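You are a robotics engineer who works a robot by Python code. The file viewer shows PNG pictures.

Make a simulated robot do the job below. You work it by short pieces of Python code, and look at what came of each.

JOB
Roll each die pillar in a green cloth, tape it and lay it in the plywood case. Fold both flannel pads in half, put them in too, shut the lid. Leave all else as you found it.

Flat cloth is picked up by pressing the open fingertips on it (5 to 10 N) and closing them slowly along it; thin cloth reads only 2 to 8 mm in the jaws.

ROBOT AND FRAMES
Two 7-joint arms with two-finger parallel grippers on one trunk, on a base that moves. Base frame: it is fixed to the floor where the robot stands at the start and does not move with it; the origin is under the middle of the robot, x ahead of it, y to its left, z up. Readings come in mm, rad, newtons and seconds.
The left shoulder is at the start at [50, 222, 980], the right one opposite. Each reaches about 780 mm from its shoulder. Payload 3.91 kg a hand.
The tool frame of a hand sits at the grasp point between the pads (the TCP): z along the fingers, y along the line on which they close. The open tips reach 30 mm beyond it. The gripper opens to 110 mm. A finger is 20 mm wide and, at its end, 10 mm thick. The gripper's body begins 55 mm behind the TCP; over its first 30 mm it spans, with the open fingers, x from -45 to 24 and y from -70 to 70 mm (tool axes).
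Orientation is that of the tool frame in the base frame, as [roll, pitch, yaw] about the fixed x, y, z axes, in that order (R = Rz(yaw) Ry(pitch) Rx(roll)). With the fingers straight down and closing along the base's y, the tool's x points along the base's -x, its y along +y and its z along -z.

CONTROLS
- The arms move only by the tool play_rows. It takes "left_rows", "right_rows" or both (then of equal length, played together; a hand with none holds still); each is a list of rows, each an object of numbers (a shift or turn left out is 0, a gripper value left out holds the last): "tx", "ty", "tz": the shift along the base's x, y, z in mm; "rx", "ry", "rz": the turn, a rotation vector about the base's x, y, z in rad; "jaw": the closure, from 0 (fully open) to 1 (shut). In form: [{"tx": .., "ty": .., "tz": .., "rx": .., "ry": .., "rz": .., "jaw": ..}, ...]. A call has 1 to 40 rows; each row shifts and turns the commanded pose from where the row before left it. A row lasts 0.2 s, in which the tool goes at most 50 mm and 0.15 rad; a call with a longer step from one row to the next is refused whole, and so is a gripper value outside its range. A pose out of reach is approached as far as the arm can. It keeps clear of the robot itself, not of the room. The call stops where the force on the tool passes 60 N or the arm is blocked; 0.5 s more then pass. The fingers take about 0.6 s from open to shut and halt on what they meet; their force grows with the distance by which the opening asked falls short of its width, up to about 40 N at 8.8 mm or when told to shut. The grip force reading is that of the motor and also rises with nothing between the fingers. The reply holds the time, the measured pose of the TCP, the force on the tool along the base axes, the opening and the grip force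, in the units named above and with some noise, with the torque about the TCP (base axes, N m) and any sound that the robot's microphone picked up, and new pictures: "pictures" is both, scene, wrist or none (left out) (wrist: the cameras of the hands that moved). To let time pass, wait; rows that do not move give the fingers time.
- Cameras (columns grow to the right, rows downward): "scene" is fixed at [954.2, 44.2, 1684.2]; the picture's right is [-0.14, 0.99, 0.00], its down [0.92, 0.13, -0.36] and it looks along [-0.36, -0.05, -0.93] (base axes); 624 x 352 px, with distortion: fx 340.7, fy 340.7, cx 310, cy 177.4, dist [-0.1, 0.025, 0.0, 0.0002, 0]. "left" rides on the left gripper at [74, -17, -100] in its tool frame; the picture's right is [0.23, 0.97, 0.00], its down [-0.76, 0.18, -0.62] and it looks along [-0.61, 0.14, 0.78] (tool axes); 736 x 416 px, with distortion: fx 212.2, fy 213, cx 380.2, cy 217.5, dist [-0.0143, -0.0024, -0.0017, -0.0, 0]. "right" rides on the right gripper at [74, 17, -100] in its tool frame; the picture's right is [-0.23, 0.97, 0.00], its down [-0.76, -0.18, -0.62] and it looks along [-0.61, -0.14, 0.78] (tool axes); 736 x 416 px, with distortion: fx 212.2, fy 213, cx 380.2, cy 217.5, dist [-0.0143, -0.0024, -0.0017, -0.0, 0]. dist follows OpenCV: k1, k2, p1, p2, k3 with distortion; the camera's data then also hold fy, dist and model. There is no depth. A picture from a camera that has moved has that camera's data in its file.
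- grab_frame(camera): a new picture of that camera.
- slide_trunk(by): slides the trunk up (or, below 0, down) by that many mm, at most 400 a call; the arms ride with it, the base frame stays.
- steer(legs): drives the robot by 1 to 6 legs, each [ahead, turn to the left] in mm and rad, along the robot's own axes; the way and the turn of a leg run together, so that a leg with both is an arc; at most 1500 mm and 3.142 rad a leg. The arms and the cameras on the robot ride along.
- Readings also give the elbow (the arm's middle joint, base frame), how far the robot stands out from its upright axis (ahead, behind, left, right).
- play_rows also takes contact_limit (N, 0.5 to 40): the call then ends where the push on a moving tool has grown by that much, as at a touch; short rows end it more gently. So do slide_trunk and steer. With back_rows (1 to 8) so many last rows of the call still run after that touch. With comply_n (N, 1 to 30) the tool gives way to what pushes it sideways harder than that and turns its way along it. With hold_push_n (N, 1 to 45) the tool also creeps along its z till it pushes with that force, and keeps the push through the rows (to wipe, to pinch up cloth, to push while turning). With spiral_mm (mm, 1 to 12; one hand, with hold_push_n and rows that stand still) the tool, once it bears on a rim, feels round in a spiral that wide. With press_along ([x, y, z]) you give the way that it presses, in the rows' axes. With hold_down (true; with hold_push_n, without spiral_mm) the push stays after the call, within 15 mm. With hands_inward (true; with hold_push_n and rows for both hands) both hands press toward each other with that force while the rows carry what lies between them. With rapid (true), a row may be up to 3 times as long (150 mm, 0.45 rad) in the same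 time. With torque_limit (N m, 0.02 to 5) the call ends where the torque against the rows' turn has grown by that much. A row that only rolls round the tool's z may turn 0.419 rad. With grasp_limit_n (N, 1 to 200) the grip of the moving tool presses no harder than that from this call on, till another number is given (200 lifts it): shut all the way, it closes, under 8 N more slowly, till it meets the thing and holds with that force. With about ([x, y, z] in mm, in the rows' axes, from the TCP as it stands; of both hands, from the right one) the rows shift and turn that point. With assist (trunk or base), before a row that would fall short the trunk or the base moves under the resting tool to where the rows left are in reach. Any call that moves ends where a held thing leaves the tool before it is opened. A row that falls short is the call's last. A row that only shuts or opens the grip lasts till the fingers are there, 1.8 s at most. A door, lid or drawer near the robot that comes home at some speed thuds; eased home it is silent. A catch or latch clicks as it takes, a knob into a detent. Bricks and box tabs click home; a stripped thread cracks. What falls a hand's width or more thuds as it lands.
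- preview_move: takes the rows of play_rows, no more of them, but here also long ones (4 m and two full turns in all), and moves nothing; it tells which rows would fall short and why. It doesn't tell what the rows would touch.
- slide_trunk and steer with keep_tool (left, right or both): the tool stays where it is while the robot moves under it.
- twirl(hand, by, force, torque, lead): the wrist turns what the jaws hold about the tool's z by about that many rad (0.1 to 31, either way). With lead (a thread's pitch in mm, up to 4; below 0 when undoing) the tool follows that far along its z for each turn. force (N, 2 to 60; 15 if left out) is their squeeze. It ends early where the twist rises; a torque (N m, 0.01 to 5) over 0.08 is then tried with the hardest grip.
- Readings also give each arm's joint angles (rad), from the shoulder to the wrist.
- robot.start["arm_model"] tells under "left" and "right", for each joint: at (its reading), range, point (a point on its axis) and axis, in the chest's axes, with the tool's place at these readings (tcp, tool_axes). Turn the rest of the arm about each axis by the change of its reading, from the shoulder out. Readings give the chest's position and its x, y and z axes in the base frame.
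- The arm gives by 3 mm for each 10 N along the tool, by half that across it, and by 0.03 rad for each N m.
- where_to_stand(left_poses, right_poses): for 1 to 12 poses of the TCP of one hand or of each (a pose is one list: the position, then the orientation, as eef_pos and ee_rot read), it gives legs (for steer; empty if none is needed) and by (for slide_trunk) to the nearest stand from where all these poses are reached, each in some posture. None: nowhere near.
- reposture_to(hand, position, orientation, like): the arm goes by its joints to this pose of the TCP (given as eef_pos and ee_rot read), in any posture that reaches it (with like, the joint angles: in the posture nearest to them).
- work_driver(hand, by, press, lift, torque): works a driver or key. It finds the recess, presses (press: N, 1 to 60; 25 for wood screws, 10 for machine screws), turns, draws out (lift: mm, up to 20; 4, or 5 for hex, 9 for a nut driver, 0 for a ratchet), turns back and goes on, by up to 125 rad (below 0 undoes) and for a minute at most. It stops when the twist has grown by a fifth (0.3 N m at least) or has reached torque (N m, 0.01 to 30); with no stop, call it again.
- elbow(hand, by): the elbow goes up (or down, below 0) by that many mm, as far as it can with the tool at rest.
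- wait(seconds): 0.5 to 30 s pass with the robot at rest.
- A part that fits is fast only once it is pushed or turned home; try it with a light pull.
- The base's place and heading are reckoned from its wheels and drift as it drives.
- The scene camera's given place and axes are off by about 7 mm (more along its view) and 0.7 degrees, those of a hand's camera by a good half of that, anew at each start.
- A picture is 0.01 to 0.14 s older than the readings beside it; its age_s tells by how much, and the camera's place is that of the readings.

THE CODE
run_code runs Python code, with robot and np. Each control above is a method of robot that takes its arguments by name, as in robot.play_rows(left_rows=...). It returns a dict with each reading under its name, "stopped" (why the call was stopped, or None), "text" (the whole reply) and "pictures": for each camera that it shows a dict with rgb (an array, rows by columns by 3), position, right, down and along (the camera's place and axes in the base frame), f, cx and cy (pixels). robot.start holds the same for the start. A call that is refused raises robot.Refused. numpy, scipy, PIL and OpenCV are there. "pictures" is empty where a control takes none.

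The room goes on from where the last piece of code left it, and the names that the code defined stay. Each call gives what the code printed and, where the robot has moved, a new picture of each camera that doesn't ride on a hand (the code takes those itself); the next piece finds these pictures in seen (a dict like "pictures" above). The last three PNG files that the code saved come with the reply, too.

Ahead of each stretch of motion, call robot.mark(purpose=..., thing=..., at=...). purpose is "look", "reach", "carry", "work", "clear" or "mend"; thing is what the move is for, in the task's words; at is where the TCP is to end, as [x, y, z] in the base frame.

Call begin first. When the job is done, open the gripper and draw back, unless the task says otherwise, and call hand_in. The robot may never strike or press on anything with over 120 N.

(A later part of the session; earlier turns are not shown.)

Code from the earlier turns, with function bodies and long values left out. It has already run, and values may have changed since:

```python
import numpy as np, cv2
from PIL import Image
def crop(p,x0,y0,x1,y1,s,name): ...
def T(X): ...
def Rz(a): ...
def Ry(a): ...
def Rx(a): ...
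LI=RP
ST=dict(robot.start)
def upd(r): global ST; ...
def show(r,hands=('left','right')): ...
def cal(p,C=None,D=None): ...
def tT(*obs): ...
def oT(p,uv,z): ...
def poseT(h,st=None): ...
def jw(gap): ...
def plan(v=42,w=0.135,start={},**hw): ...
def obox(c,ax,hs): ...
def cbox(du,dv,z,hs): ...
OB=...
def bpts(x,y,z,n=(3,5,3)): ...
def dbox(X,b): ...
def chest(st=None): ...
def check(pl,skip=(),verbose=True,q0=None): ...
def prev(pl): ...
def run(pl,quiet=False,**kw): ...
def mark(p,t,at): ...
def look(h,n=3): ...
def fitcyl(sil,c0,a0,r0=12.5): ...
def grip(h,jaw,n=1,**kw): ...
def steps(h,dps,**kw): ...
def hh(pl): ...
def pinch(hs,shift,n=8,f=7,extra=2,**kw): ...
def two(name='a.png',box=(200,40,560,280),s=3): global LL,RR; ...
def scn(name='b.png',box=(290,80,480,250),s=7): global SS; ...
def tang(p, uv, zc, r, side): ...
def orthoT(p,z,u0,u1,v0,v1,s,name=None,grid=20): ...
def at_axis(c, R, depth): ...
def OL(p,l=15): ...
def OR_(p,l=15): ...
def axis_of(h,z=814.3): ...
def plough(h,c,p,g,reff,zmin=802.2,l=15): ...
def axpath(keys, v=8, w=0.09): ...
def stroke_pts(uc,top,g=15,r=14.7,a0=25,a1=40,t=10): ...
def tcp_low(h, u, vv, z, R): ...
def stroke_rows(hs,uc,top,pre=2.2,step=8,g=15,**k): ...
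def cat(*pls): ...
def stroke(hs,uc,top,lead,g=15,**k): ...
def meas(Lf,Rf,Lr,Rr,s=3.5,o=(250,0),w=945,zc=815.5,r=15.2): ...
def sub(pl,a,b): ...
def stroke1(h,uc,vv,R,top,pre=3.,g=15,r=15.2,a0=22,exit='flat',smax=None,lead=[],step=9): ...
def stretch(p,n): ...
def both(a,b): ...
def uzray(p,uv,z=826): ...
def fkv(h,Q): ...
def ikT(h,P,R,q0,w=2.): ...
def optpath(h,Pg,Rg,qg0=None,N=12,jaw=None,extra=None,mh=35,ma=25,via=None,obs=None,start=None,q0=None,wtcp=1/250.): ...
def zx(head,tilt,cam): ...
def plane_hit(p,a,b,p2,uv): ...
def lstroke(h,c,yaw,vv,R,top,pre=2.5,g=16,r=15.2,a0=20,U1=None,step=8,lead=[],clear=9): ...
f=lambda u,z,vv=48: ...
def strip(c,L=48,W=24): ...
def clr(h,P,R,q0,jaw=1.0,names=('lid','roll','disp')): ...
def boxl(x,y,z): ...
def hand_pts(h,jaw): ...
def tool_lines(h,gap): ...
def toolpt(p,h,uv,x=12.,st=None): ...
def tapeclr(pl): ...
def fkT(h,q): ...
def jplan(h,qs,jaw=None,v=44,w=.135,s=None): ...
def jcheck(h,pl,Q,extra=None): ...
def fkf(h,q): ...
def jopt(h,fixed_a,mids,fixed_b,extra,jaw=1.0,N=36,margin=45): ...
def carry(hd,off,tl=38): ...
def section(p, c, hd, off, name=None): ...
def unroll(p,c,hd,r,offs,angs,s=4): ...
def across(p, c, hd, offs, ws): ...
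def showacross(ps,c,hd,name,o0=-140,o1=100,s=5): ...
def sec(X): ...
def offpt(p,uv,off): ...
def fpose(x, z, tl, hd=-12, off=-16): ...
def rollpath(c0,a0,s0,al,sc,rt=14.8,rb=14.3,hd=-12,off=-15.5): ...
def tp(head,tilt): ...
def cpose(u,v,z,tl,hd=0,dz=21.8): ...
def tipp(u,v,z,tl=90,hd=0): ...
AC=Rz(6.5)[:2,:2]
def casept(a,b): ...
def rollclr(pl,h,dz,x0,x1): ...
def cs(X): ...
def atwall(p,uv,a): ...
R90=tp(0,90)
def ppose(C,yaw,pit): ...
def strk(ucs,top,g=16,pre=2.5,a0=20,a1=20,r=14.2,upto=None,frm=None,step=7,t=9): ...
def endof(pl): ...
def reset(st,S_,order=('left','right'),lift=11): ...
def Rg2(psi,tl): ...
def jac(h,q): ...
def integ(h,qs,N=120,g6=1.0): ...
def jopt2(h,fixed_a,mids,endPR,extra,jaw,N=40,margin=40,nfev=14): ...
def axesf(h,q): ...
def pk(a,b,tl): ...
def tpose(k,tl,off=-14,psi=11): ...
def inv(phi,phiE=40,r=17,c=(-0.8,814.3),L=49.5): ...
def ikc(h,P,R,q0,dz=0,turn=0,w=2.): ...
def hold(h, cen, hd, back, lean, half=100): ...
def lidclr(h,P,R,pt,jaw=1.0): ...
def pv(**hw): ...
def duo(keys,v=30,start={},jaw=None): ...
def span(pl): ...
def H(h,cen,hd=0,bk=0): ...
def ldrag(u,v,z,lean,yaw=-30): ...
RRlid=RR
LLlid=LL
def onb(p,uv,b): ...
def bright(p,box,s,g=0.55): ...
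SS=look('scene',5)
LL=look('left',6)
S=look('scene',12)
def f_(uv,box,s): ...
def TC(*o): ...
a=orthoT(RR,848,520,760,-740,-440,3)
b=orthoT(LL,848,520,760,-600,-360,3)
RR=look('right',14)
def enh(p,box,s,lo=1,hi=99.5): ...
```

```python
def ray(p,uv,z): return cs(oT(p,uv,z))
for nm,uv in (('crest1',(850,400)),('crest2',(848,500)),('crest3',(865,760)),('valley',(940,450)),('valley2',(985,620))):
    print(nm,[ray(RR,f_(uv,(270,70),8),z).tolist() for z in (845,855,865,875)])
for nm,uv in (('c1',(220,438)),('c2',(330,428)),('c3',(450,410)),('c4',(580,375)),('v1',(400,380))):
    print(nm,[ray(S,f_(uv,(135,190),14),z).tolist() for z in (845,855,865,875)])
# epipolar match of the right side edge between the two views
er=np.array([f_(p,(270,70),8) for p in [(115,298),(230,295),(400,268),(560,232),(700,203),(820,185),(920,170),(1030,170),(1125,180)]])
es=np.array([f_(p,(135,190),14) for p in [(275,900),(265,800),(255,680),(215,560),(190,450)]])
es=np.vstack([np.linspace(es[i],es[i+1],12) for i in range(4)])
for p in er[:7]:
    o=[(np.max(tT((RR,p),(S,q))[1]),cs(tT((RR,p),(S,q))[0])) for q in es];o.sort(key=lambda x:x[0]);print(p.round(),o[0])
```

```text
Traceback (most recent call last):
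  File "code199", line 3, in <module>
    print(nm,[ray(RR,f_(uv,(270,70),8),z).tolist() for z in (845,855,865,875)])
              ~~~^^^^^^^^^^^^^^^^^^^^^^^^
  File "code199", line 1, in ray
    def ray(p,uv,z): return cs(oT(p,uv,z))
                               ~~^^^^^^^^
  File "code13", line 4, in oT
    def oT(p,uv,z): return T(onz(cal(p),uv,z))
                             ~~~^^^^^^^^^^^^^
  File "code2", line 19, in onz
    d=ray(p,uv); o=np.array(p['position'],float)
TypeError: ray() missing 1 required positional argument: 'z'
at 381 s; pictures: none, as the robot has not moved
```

```python
import linecache,re
src=''.join(linecache.getlines('code2'))
m=re.search(r'^def ray\(.*?(?=^\S)',src,re.S|re.M);print(m.group(0))
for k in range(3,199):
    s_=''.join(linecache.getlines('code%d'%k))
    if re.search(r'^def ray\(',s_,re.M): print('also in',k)
exec(m.group(0))
def cz(p,uv,z): return cs(oT(p,uv,z))
for nm,uv in (('crest1',(850,400)),('crest2',(848,500)),('crest3',(865,760)),('valley',(940,450)),('valley2',(985,620))):
    print(nm,[cz(RR,f_(uv,(270,70),8),z).tolist() for z in (845,855,865,875)])
for nm,uv in (('c1',(220,438)),('c2',(330,428)),('c3',(450,410)),('c4',(580,375)),('v1',(400,380))):
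    print(nm,[cz(S,f_(uv,(135,190),14),z).tolist() for z in (845,855,865,875)])
er=np.array([f_(p,(270,70),8) for p in [(115,298),(230,295),(400,268),(560,232),(700,203),(820,185),(920,170),(1030,170),(1125,180)]])
es=np.array([f_(p,(135,190),14) for p in [(275,900),(265,800),(255,680),(215,560),(190,450)]])
es=np.vstack([np.linspace(es[i],es[i+1],12) for i in range(4)])
for p in er[:7]:
    o=[(np.max(tT((RR,p),(S,q))[1]),cs(tT((RR,p),(S,q))[0])) for q in es];o.sort(key=lambda x:x[0]);print(p.round(),o[0])
```

```text
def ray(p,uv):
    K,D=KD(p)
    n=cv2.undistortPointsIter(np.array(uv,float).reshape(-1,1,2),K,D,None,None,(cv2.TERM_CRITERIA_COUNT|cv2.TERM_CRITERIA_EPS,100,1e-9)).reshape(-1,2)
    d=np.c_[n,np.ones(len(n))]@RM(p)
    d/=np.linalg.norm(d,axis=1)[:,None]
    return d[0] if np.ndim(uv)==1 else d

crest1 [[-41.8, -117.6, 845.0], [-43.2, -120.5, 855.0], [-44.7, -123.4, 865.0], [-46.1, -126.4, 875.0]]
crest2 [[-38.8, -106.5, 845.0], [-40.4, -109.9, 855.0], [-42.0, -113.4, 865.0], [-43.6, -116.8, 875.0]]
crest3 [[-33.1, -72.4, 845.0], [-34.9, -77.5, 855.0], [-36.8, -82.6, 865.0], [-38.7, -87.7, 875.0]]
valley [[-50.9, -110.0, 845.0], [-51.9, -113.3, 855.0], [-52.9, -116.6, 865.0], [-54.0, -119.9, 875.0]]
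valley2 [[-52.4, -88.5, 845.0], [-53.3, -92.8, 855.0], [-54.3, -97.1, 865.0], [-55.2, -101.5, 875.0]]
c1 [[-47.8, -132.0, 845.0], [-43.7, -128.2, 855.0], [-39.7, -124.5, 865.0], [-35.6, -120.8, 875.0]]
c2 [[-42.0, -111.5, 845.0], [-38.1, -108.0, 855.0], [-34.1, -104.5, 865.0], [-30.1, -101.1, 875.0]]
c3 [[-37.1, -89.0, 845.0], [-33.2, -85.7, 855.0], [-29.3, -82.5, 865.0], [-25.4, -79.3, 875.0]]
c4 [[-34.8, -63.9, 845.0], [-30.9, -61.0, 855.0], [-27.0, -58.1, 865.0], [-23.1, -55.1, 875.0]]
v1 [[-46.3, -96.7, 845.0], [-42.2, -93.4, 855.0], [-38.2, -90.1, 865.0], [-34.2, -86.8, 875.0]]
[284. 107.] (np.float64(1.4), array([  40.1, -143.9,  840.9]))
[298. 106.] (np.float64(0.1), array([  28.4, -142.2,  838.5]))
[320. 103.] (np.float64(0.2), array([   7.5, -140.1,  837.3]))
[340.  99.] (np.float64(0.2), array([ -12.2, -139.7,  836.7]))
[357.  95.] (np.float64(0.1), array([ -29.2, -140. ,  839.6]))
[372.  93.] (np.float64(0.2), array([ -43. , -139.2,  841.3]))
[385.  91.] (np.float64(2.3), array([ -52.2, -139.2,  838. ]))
at 381 s; pictures: none, as the robot has not moved
```

```python
def rt(a,b,z,bk,lean=3):
    R=Rz(6.5)@Ry(-bk)@Rx(lean)@R90
    return np.r_[casept(a,b),z]-30*R[:,2],R
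Pl,Rl=poseT('left')
pl=plan(left=[((580,-400,985),Rl,jw(50)),((600,-230,1010),Rx(-8)@LI,jw(70)),((590,-90,1010),Rx(-5)@LI,jw(80))],
        right=[(*rt(-20,-106,915,10),jw(16),14),(*rt(12,-112,880,14),1.0,16),(*rt(18,-113,862,14),1.0,10)])
check(pl);hh(pl);prev(pl)
mark('mend','orange flannel pad, even out its right corner',rt(18,-113,852,14)[0])
r=run(pl)
RR=look('right',6);Image.fromarray(bright(RR,(230,60,500,260),5,.7)).save('a.png')
```

```text
left rows 10 ikerr 0.0 q [ 1.54  1.   -1.47  2.23 -1.5   1.56 -0.46] elbow [ 445.  175. 1178.] {('front', 'hand'): (34, 0)}
right rows 10 ikerr 0.0 q [ 1.12  1.64 -1.54  2.11  1.29 -0.97 -1.02] elbow [ 384. -822. 1182.] {('front', 'hand'): (36, 0), ('wr', 'hand'): (38, 10)}
hand-hand [ 90. 110. 153. 195. 239. 282. 325. 366. 406. 447. 467.]
every row is in reach
stopped: None t 383.5
left T [ 589.6  -90.1 1010.2] z [-0.01 -0.09 -1.  ] y [-1.   -0.    0.01] F [ 2.1 -1.3  0.1] gap 78.4 gf 0.1 q [1.52, 1.002, -1.442, 2.225, -1.492, 1.576, -0.461] el [ 444.  175. 1174.]
right T [ 656.7 -665.4  890.5] z [ 0.23  0.07 -0.97] y [-0.96 -0.11 -0.24] F [-0.2  1.3  0. ] gap 0.0 gf 27.0 q [1.098, 1.635, -1.511, 2.112, 1.281, -0.97, -1.018] el [ 385. -822. 1182.]
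  err [-0.4 -0.1  0.2] 0.5
  err [ 0.1  0.2 -0.6] 0.38
at 383 s; pictures: scene, a.png
```

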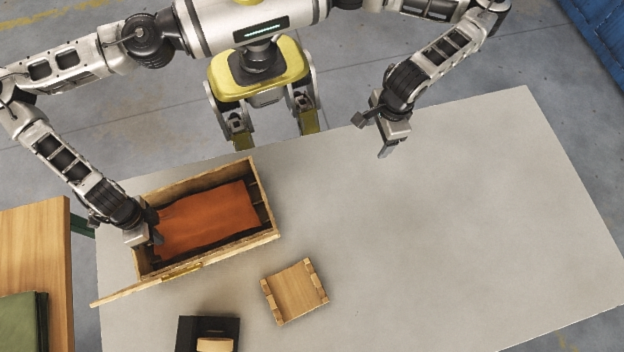

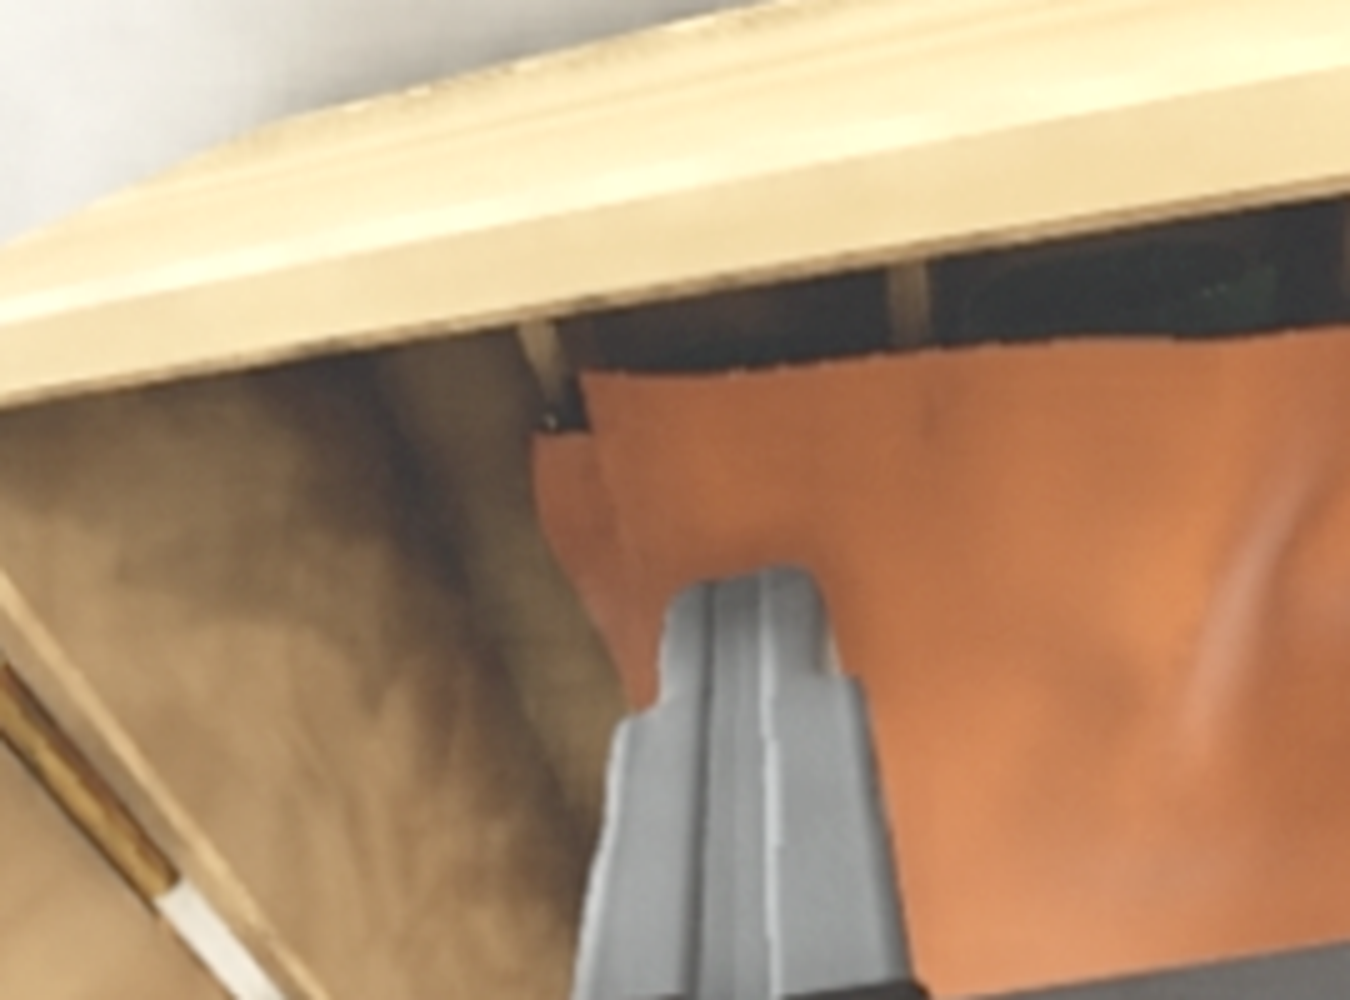

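```python
RA=RR
def tipc(h='right'):
    P,R=poseT(h);return cs(P+30*R[:,2])
r=steps('right',[(0,0,-4),(0,0,-4),(0,0,-3),(0,0,-2),(0,0,-2),(0,0,-2),(0,0,-2),(0,0,-1.5),(0,0,0),(0,0,0)],contact_limit=5)
print(tipc())
RR=look('right',6);Image.fromarray(bright(RR,(230,60,500,260),5,.7)).save('a.png')
scn('b.png',(120,170,280,290),7)
```

```text
stopped: None t 385.6
right T [ 656.7 -665.6  870.4] z [ 0.23  0.07 -0.97] y [-0.96 -0.11 -0.24] F [ 1.1 -0.   2. ] gap 0.0 gf 27.7 q [1.061, 1.607, -1.539, 2.082, 1.236, -0.916, -0.997] el [ 392. -821. 1177.]
[  18.  -113.1  841.3]
at 386 s; pictures: scene, a.png, b.png
```

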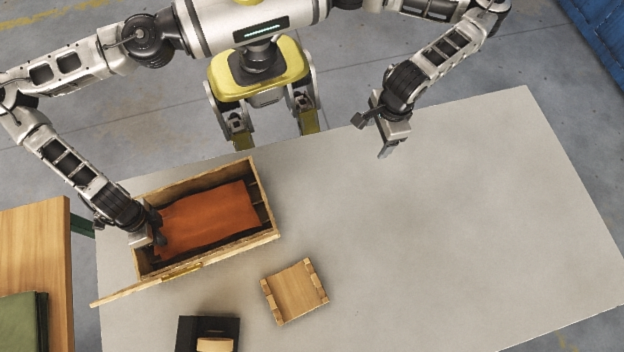

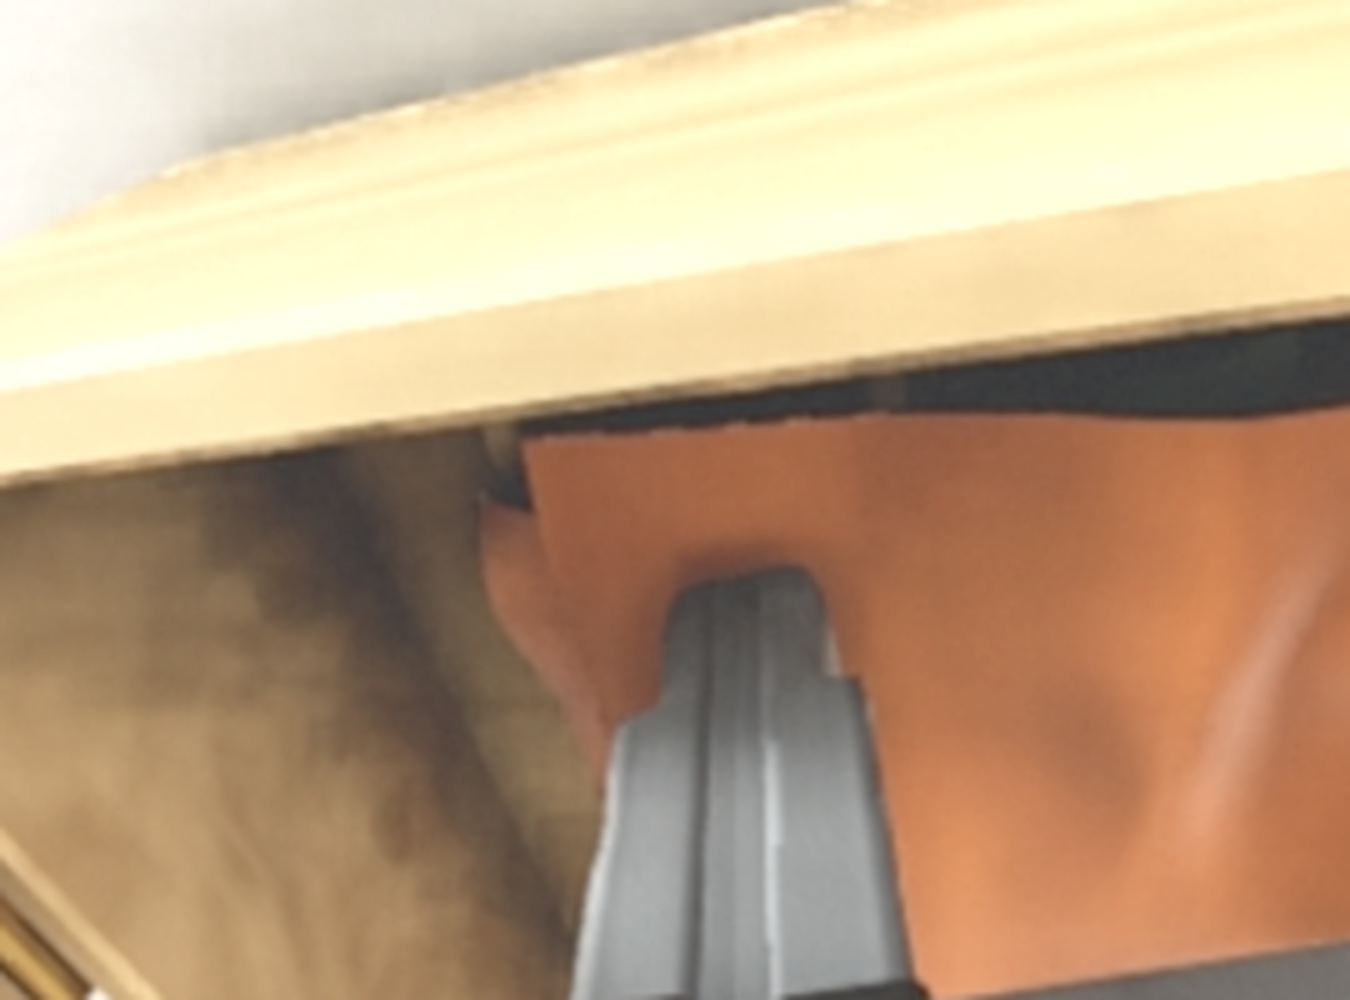

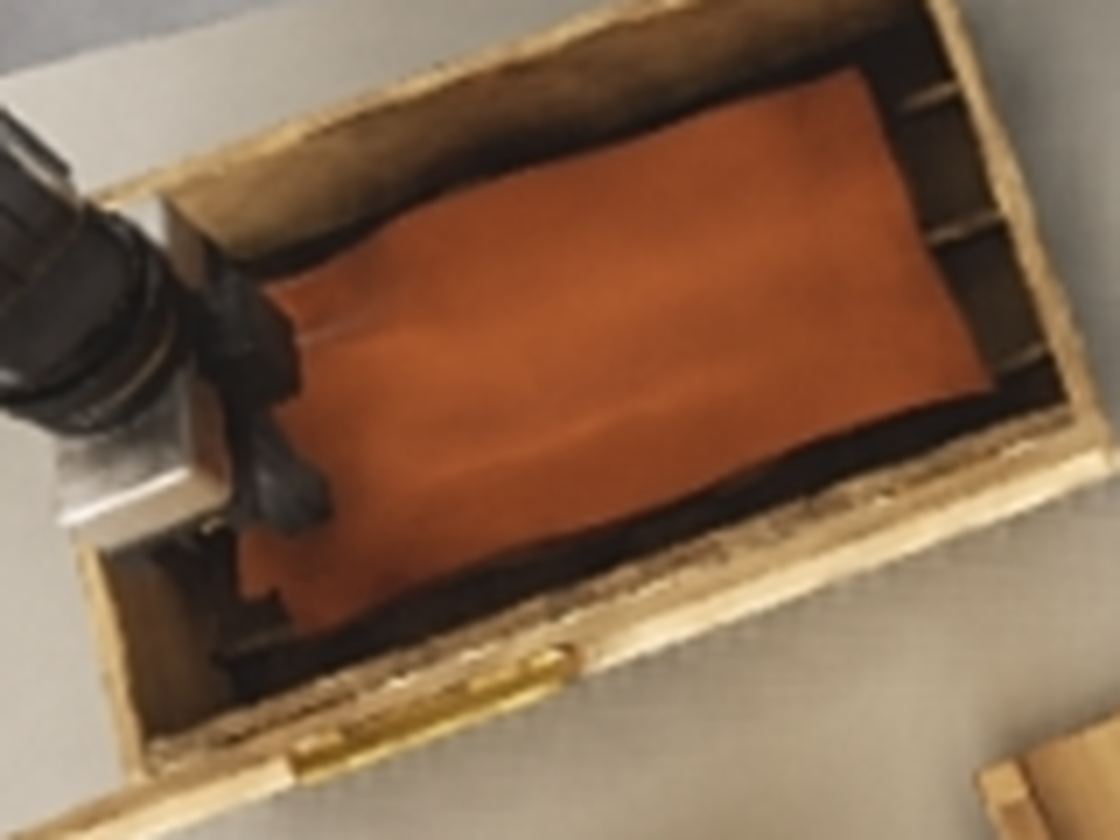

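```python
def cv(a,b,z=0): return np.r_[AC@[a,b],z]
r=steps('right',[cv(3.5,1.5,.3)]*4+[(0,0,0)]*2)
print(tipc())
RR=look('right',6);Image.fromarray(bright(RR,(230,60,500,260),5,.7)).save('a.png')
scn('b.png',(120,170,280,290),7)
```

```text
stopped: None t 386.9
right T [ 669.5 -657.6  871.8] z [ 0.23  0.07 -0.97] y [-0.96 -0.11 -0.24] F [ 1.3 -0.6  1.7] gap 0.0 gf 27.5 q [1.07, 1.559, -1.522, 2.056, 1.239, -0.948, -0.983] el [ 405. -818. 1170.]
[  31.6 -106.6  842.7]
at 387 s; pictures: scene, a.png, b.png
```

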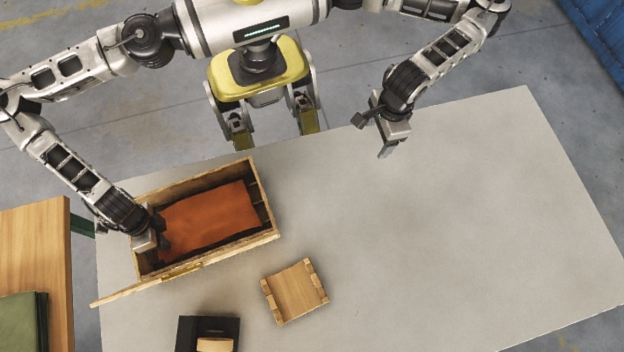

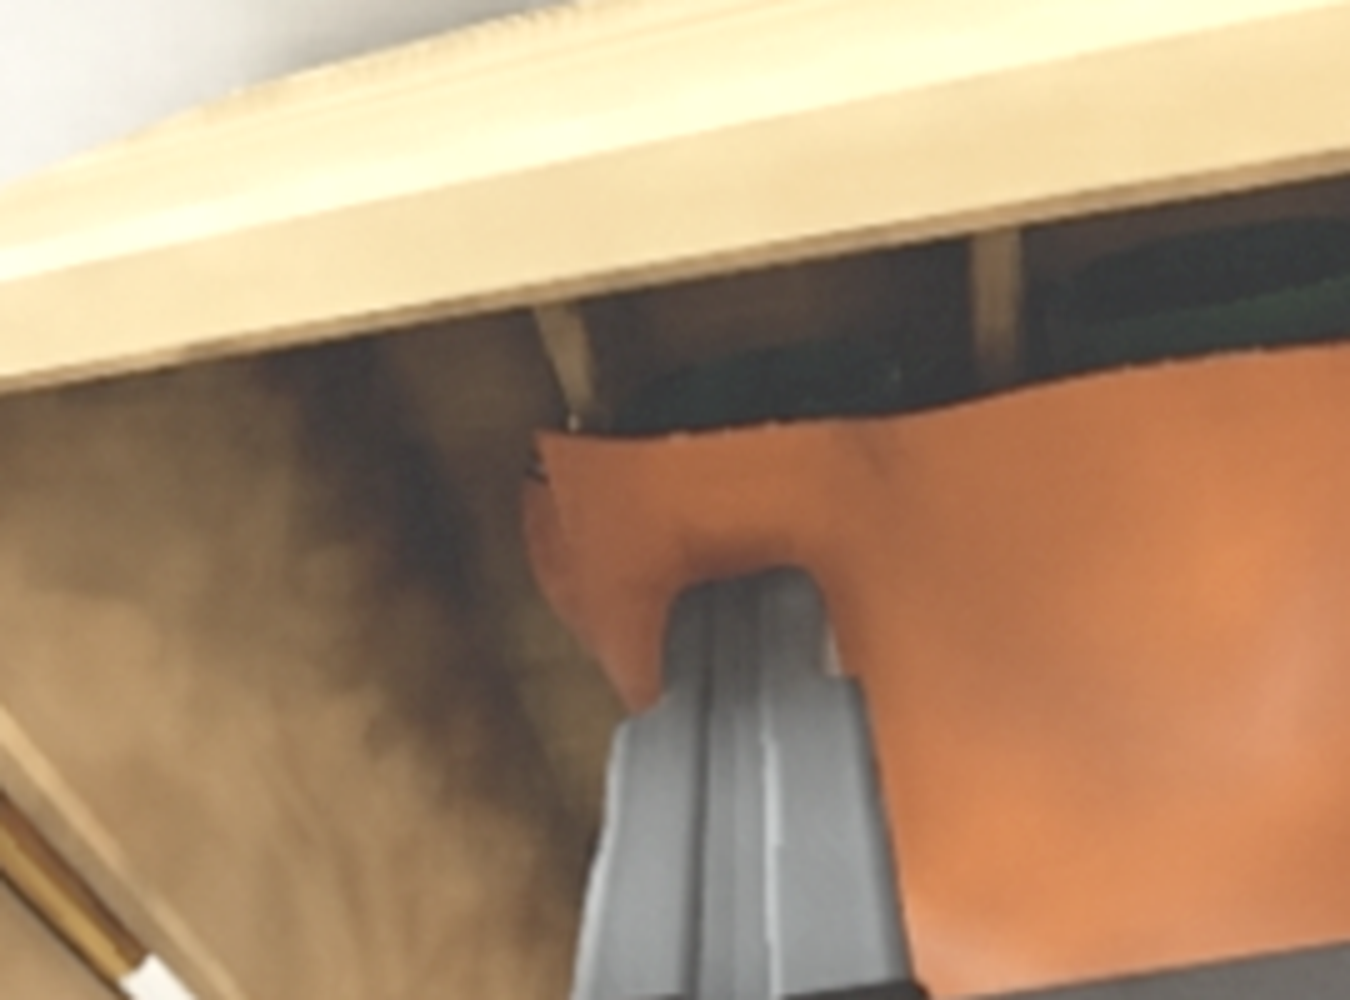

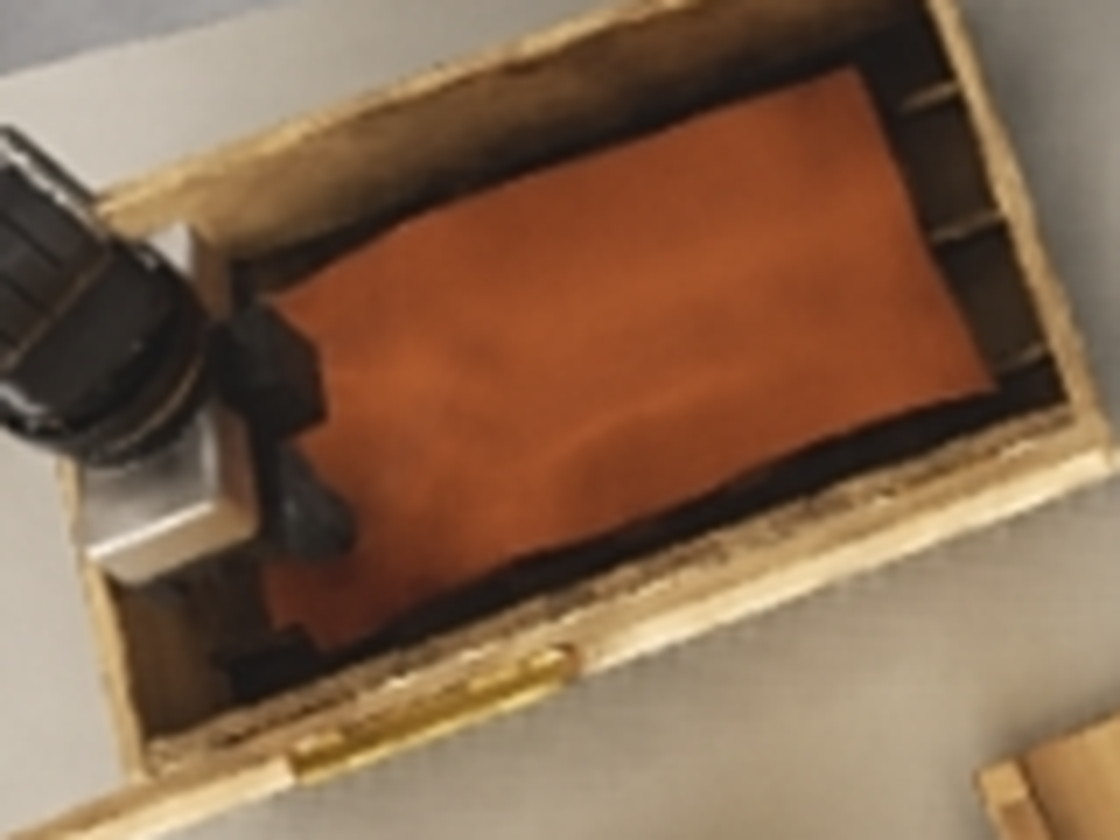

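```python
S=look('scene',12);RR=look('right',10)
Image.fromarray(bright(RR,(315,125,385,195),14,.6)).save('a.png')
Image.fromarray(bright(S,(145,240,190,275),24,.6)).save('b.png')
print('top',TC((RR,f_((537,433),(230,60),5)),(S,f_((272,628),(120,170),7))))
print('low',TC((RR,f_((527,478),(230,60),5)),(S,f_((330,652),(120,170),7))))
```

```text
top (array([  56. , -136.5,  837.8]), array([0.1, 0.1]))
low (array([  68.3, -123.7,  823. ]), array([0.5, 0.5]))
at 387 s; pictures: a.png, b.png
```

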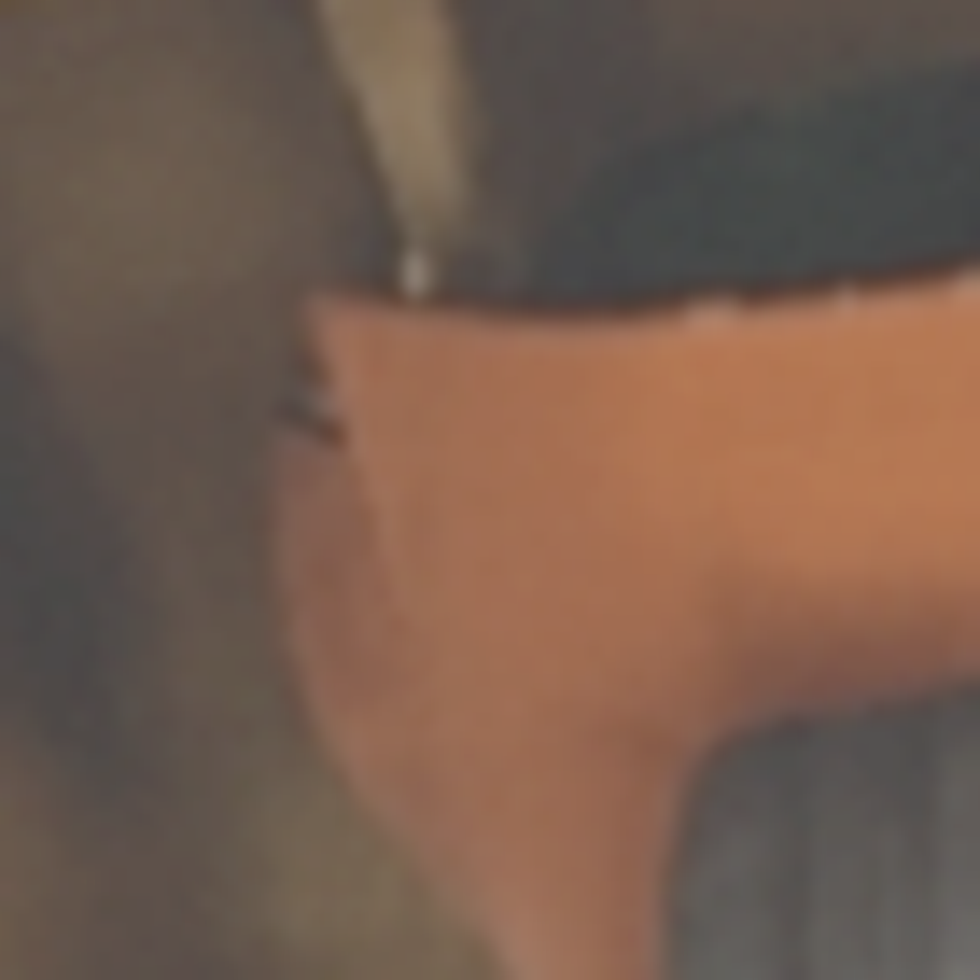

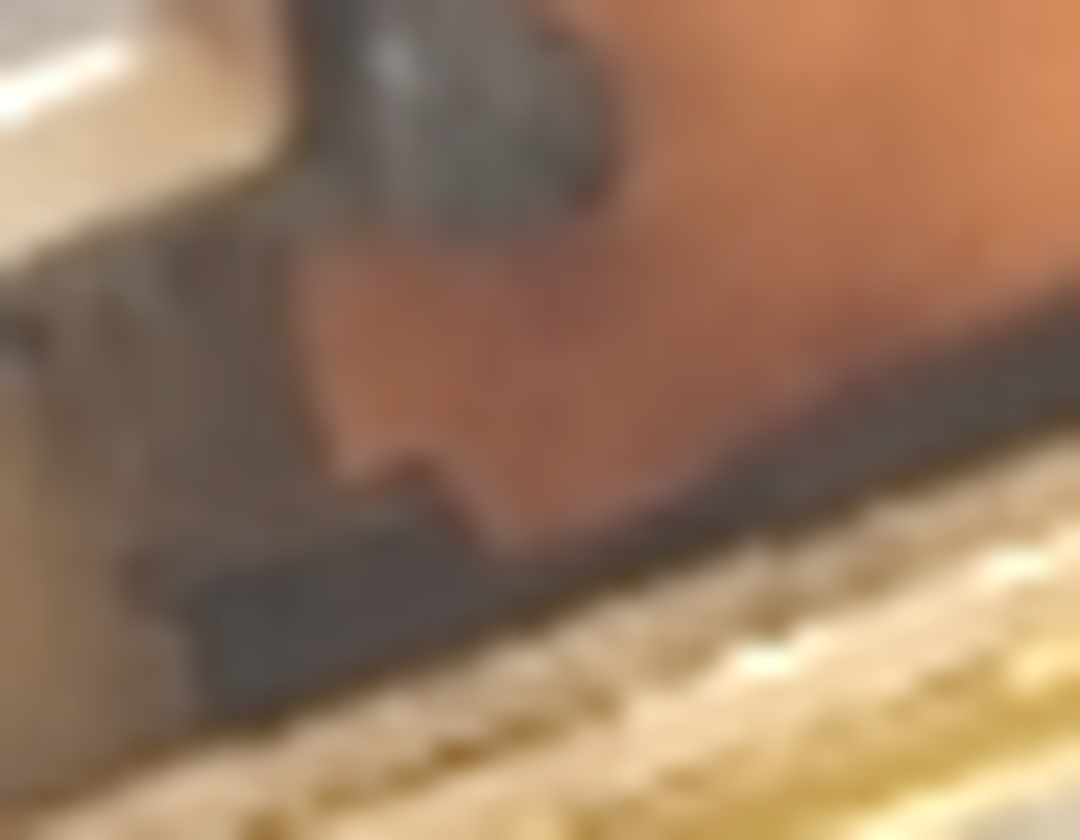

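```python
mark('clear','folded orange flannel pad in the case',poseT('right')[0]+[0,0,52])
r=upd(robot.slide_trunk(by=52));show(r)
c_ch,R_ch=chest();c0,Rc0=chest();print(c0,r['trunk travel left (down, up)'])
RR=look('right',6);Image.fromarray(bright(RR,(230,40,530,260),4,.7)).save('a.png')
scn('b.png',(120,170,280,290),7)
for nm,uv in (('bar R end',(285,670)),('bar L end',(1230,300)),('bar L end2',(1280,290)),('postR in',(455,555)),('postL in',(890,385))):
    q=f_(uv,(150,252),24);print(nm,[cz(SS,q,z).tolist() for z in (1100,1120,1135)])
```

```text
stopped: None t 388.2
left T [ 590.4  -90.3 1061.6] z [-0.01 -0.09 -1.  ] y [-1.   -0.    0.01] F [ 2.1  0.5 -0.5] gap 78.4 gf 0.2 q [1.539, 1.0, -1.47, 2.224, -1.492, 1.562, -0.463] el [ 445.  174. 1230.]
right T [ 669.9 -657.6  923.3] z [ 0.23  0.07 -0.97] y [-0.96 -0.11 -0.24] F [1.  0.9 0.6] gap 0.0 gf 27.7 q [1.08, 1.557, -1.536, 2.053, 1.236, -0.944, -0.983] el [ 405. -818. 1223.]
[ 273.2  -310.64 1233.8 ] [-476.0, 7.0]
bar R end [[165.5, -41.4, 1100.0], [170.0, -33.9, 1120.0], [173.3, -28.2, 1135.0]]
bar L end [[164.3, 31.3, 1100.0], [168.8, 36.4, 1120.0], [172.1, 40.3, 1135.0]]
bar L end2 [[164.9, 34.9, 1100.0], [169.4, 40.0, 1120.0], [172.7, 43.8, 1135.0]]
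postR in [[161.9, -27.5, 1100.0], [166.5, -20.4, 1120.0], [169.9, -15.1, 1135.0]]
postL in [[161.4, 6.0, 1100.0], [166.0, 12.0, 1120.0], [169.4, 16.5, 1135.0]]
at 388 s; pictures: scene, a.png, b.png
```

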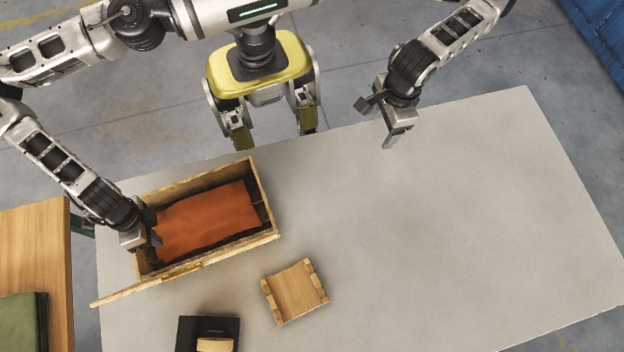

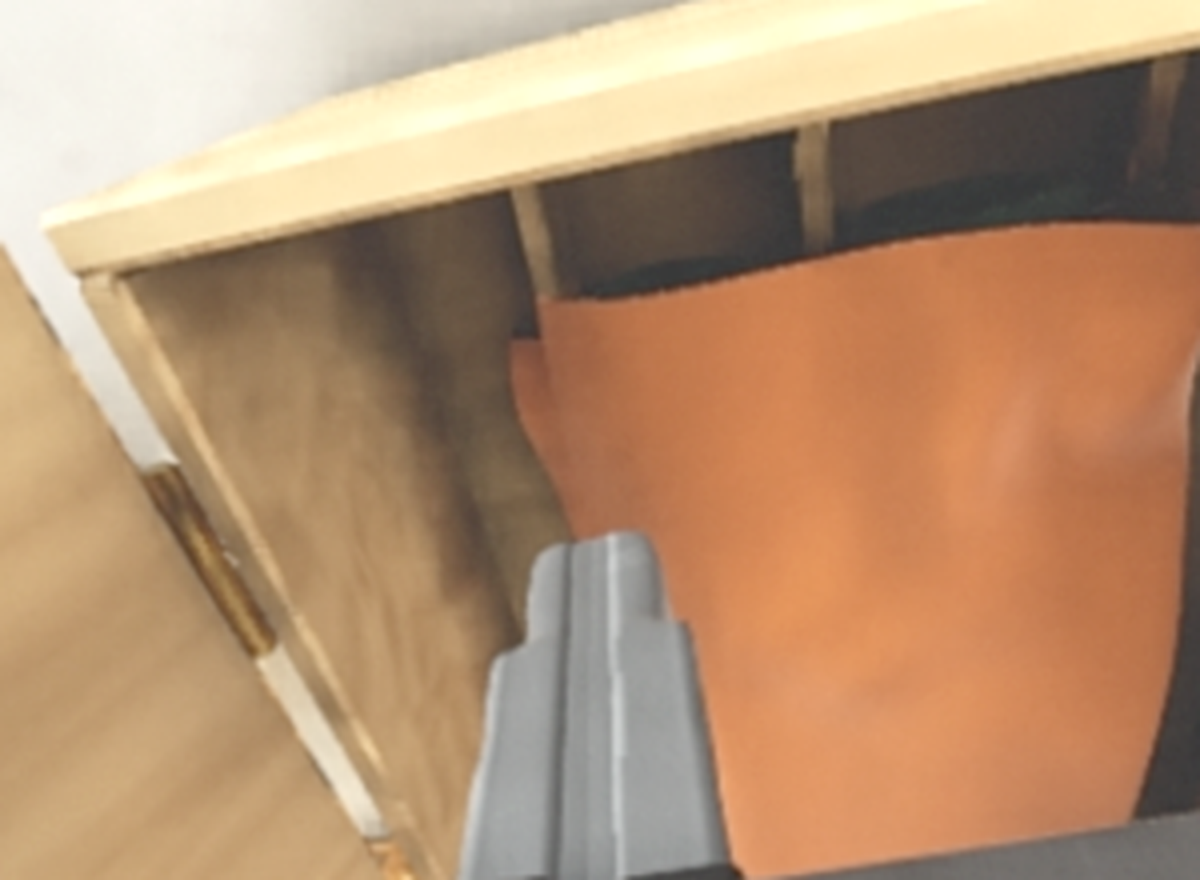

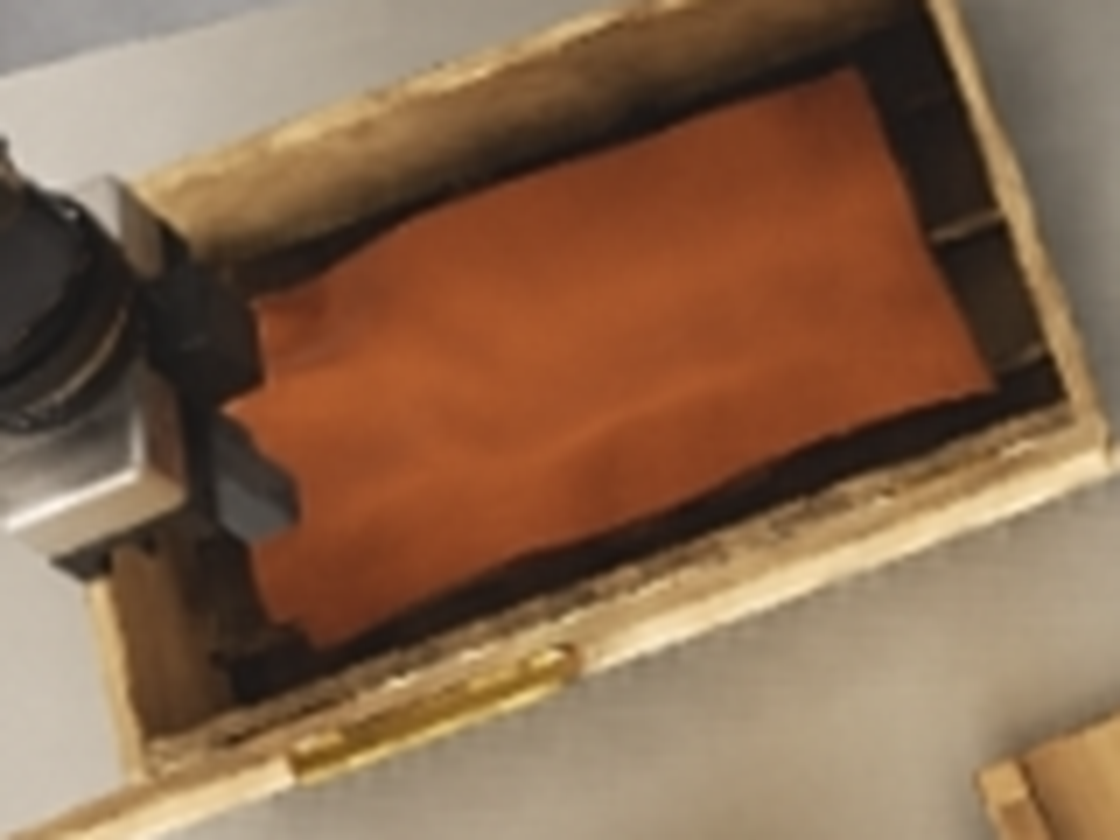

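```python
HA,HZ=106.,895.5
def lidpt(th,r,t=4.5,b=0):
    th=np.radians(th);return np.r_[casept(HA-r*np.cos(th)+t*np.sin(th),b),HZ+r*np.sin(th)+t*np.cos(th)]
def lidbox(th):
    t=np.radians(th);A=np.r_[AC@[1,0],0];Bv=np.r_[AC@[0,1],0];Z=np.array([0,0,1.])
    er=-np.cos(t)*A+np.sin(t)*Z;en=np.sin(t)*A+np.cos(t)*Z
    return (lidpt(th,106),np.c_[en,Bv,er],np.array([5,176.,106]))
def lpose(th,bk,lean,r=222,b=-8):
    R=Rz(6.5)@Ry(-bk)@Rx(lean)@R90
    return lidpt(th,r,4.5,b)-30*R[:,2],R
for b0,b1,l0,l1 in ((20,55,10,25),(20,60,15,30),(20,65,15,30),(25,70,15,30)):
    print(b0,b1,l0,l1);q=np.array(ST['right_joint angles'])
    q,_=ikT('right',*rt(40,-50,1100,20,10),q)
    for th in (104,90,70,50,30,15,0):
        s=1-th/104;P,R=lpose(th,b0+(b1-b0)*s,l0+(l1-l0)*min(1,1.6*s))
        q,e,pc,pt=ikc('right',P,R,q);hp=hand_pts('right',jw(20));X=hp@R.T+P;body=hp[:,2]<-25
        print('  ',th,'e%.1f'%e,q.round(2),'wr',pc[5].round(),'elb',pt[3].round(),'ext',np.linalg.norm(pc[5]-pc[1]).round(),'lid',round(dbox(X[body],lidbox(th)).min()),'front',round(dbox(X[body],OB['front']).min()),'tab',round(dbox(X,OB['table']).min()))
```

```text
20 55 10 25
   104 e0.0 [ 1.51  1.15 -1.23  1.81  1.54 -1.47 -0.93] wr [ 419. -329.   80.] elb [ 519. -771. 1232.] ext 392.0 lid 66 front 311 tab 301
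   90 e0.0 [ 1.49  1.37 -1.2   2.08  1.6  -1.36 -0.9 ] wr [ 350. -341.   78.] elb [ 461. -802. 1235.] ext 332.0 lid 66 front 283 tab 307
   70 e0.0 [ 1.49  1.75 -1.28  2.4   1.66 -1.09 -0.97] wr [ 254. -358.   51.] elb [ 352. -824. 1242.] ext 250.0 lid 66 front 237 tab 292
   50 e28.3 [ 1.48  2.1  -1.54  2.46  1.91 -0.81 -1.52] wr [ 194. -405.   -6.] elb [ 249. -806. 1247.] ext 233.0 lid 66 front 185 tab 253
   30 e32.1 [ 1.6   2.41 -2.07  2.46  2.02 -0.64 -2.21] wr [ 116. -421. -101.] elb [ 165. -760. 1217.] ext 233.0 lid 62 front 133 tab 193
   15 e9.7 [ 1.58  2.52 -2.38  2.46  2.01 -0.41 -2.57] wr [  69. -393. -157.] elb [ 139. -737. 1217.] ext 233.0 lid 60 front 92 tab 139
   0 e25.5 [ 1.65  2.52 -2.52  2.35  2.12 -0.41 -2.82] wr [  58. -400. -194.] elb [ 140. -735. 1200.] ext 263.0 lid 58 front 66 tab 80
20 60 15 30
   104 e0.0 [ 1.48  1.18 -1.2   1.79  1.62 -1.42 -1.  ] wr [ 420. -348.   76.] elb [ 511. -776. 1229.] ext 398.0 lid 64 front 309 tab 300
   90 e0.0 [ 1.45  1.41 -1.18  2.05  1.68 -1.28 -0.99] wr [ 350. -360.   73.] elb [ 449. -807. 1234.] ext 338.0 lid 64 front 279 tab 306
   70 e0.0 [ 1.46  1.8  -1.3   2.37  1.76 -0.98 -1.12] wr [ 252. -376.   42.] elb [ 336. -823. 1244.] ext 257.0 lid 64 front 230 tab 291
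   50 e18.4 [ 1.52  2.15 -1.63  2.46  1.99 -0.75 -1.69] wr [ 182. -412.  -20.] elb [ 234. -801. 1240.] ext 233.0 lid 63 front 176 tab 251
   30 e17.1 [ 1.68  2.48 -2.12  2.46  2.05 -0.69 -2.31] wr [ 108. -420. -108.] elb [ 152. -747. 1199.] ext 233.0 lid 59 front 125 tab 192
   15 e0.1 [ 1.59  2.52 -2.4   2.42  2.22 -0.46 -2.82] wr [  67. -400. -165.] elb [ 139. -737. 1214.] ext 243.0 lid 58 front 86 tab 134
   0 e31.2 [ 1.71  2.52 -2.52  2.28  2.22 -0.54 -2.95] wr [  64. -416. -204.] elb [ 142. -735. 1185.] ext 282.0 lid 56 front 64 tab 68
20 65 15 30
   104 e0.0 [ 1.48  1.18 -1.2   1.79  1.62 -1.42 -1.  ] wr [ 420. -348.   76.] elb [ 511. -776. 1229.] ext 398.0 lid 64 front 309 tab 300
   90 e0.0 [ 1.45  1.42 -1.19  2.06  1.68 -1.27 -0.99] wr [ 347. -360.   72.] elb [ 446. -807. 1234.] ext 335.0 lid 64 front 278 tab 305
   70 e0.0 [ 1.47  1.82 -1.31  2.39  1.75 -0.95 -1.13] wr [ 247. -376.   39.] elb [ 330. -823. 1245.] ext 253.0 lid 63 front 227 tab 291
   50 e20.7 [ 1.55  2.18 -1.68  2.46  2.   -0.72 -1.76] wr [ 177. -415.  -27.] elb [ 226. -797. 1234.] ext 233.0 lid 62 front 172 tab 251
   30 e15.2 [ 1.69  2.52 -2.17  2.46  2.1  -0.65 -2.44] wr [  99. -417. -117.] elb [ 144. -739. 1196.] ext 233.0 lid 60 front 120 tab 191
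   15 e6.6 [ 1.61  2.52 -2.43  2.41  2.31 -0.45 -2.95] wr [  65. -399. -173.] elb [ 139. -736. 1209.] ext 248.0 lid 59 front 83 tab 128
   0 e44.3 [ 1.74  2.52 -2.52  2.27  2.21 -0.55 -2.95] wr [  68. -416. -204.] elb [ 144. -735. 1179.] ext 283.0 lid 57 front 64 tab 60
25 70 15 30
   104 e0.0 [ 1.45  1.23 -1.19  1.86  1.57 -1.33 -0.99] wr [ 403. -348.   69.] elb [ 497. -784. 1227.] ext 381.0 lid 63 front 300 tab 299
   90 e0.0 [ 1.43  1.48 -1.19  2.13  1.63 -1.16 -0.99] wr [ 331. -360.   63.] elb [ 430. -812. 1234.] ext 319.0 lid 63 front 269 tab 304
   70 e0.0 [ 1.45  1.88 -1.34  2.43  1.7  -0.83 -1.16] wr [ 233. -376.   28.] elb [ 312. -821. 1247.] ext 241.0 lid 62 front 219 tab 289
   50 e23.9 [ 1.62  2.23 -1.79  2.46  2.03 -0.68 -1.91] wr [ 166. -420.  -41.] elb [ 212. -790. 1221.] ext 233.0 lid 62 front 163 tab 250
   30 e11.3 [ 1.62  2.52 -2.22  2.46  2.27 -0.55 -2.71] wr [  88. -412. -128.] elb [ 141. -739. 1211.] ext 233.0 lid 61 front 112 tab 183
   15 e21.1 [ 1.66  2.52 -2.46  2.4   2.28 -0.45 -2.95] wr [  71. -398. -177.] elb [ 141. -736. 1197.] ext 250.0 lid 59 front 79 tab 120
   0 e58.7 [ 1.76  2.52 -2.52  2.27  2.19 -0.55 -2.95] wr [  73. -417. -204.] elb [ 145. -735. 1173.] ext 283.0 lid 58 front 64 tab 53
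at 388 s; pictures: none, as the robot has not moved
```

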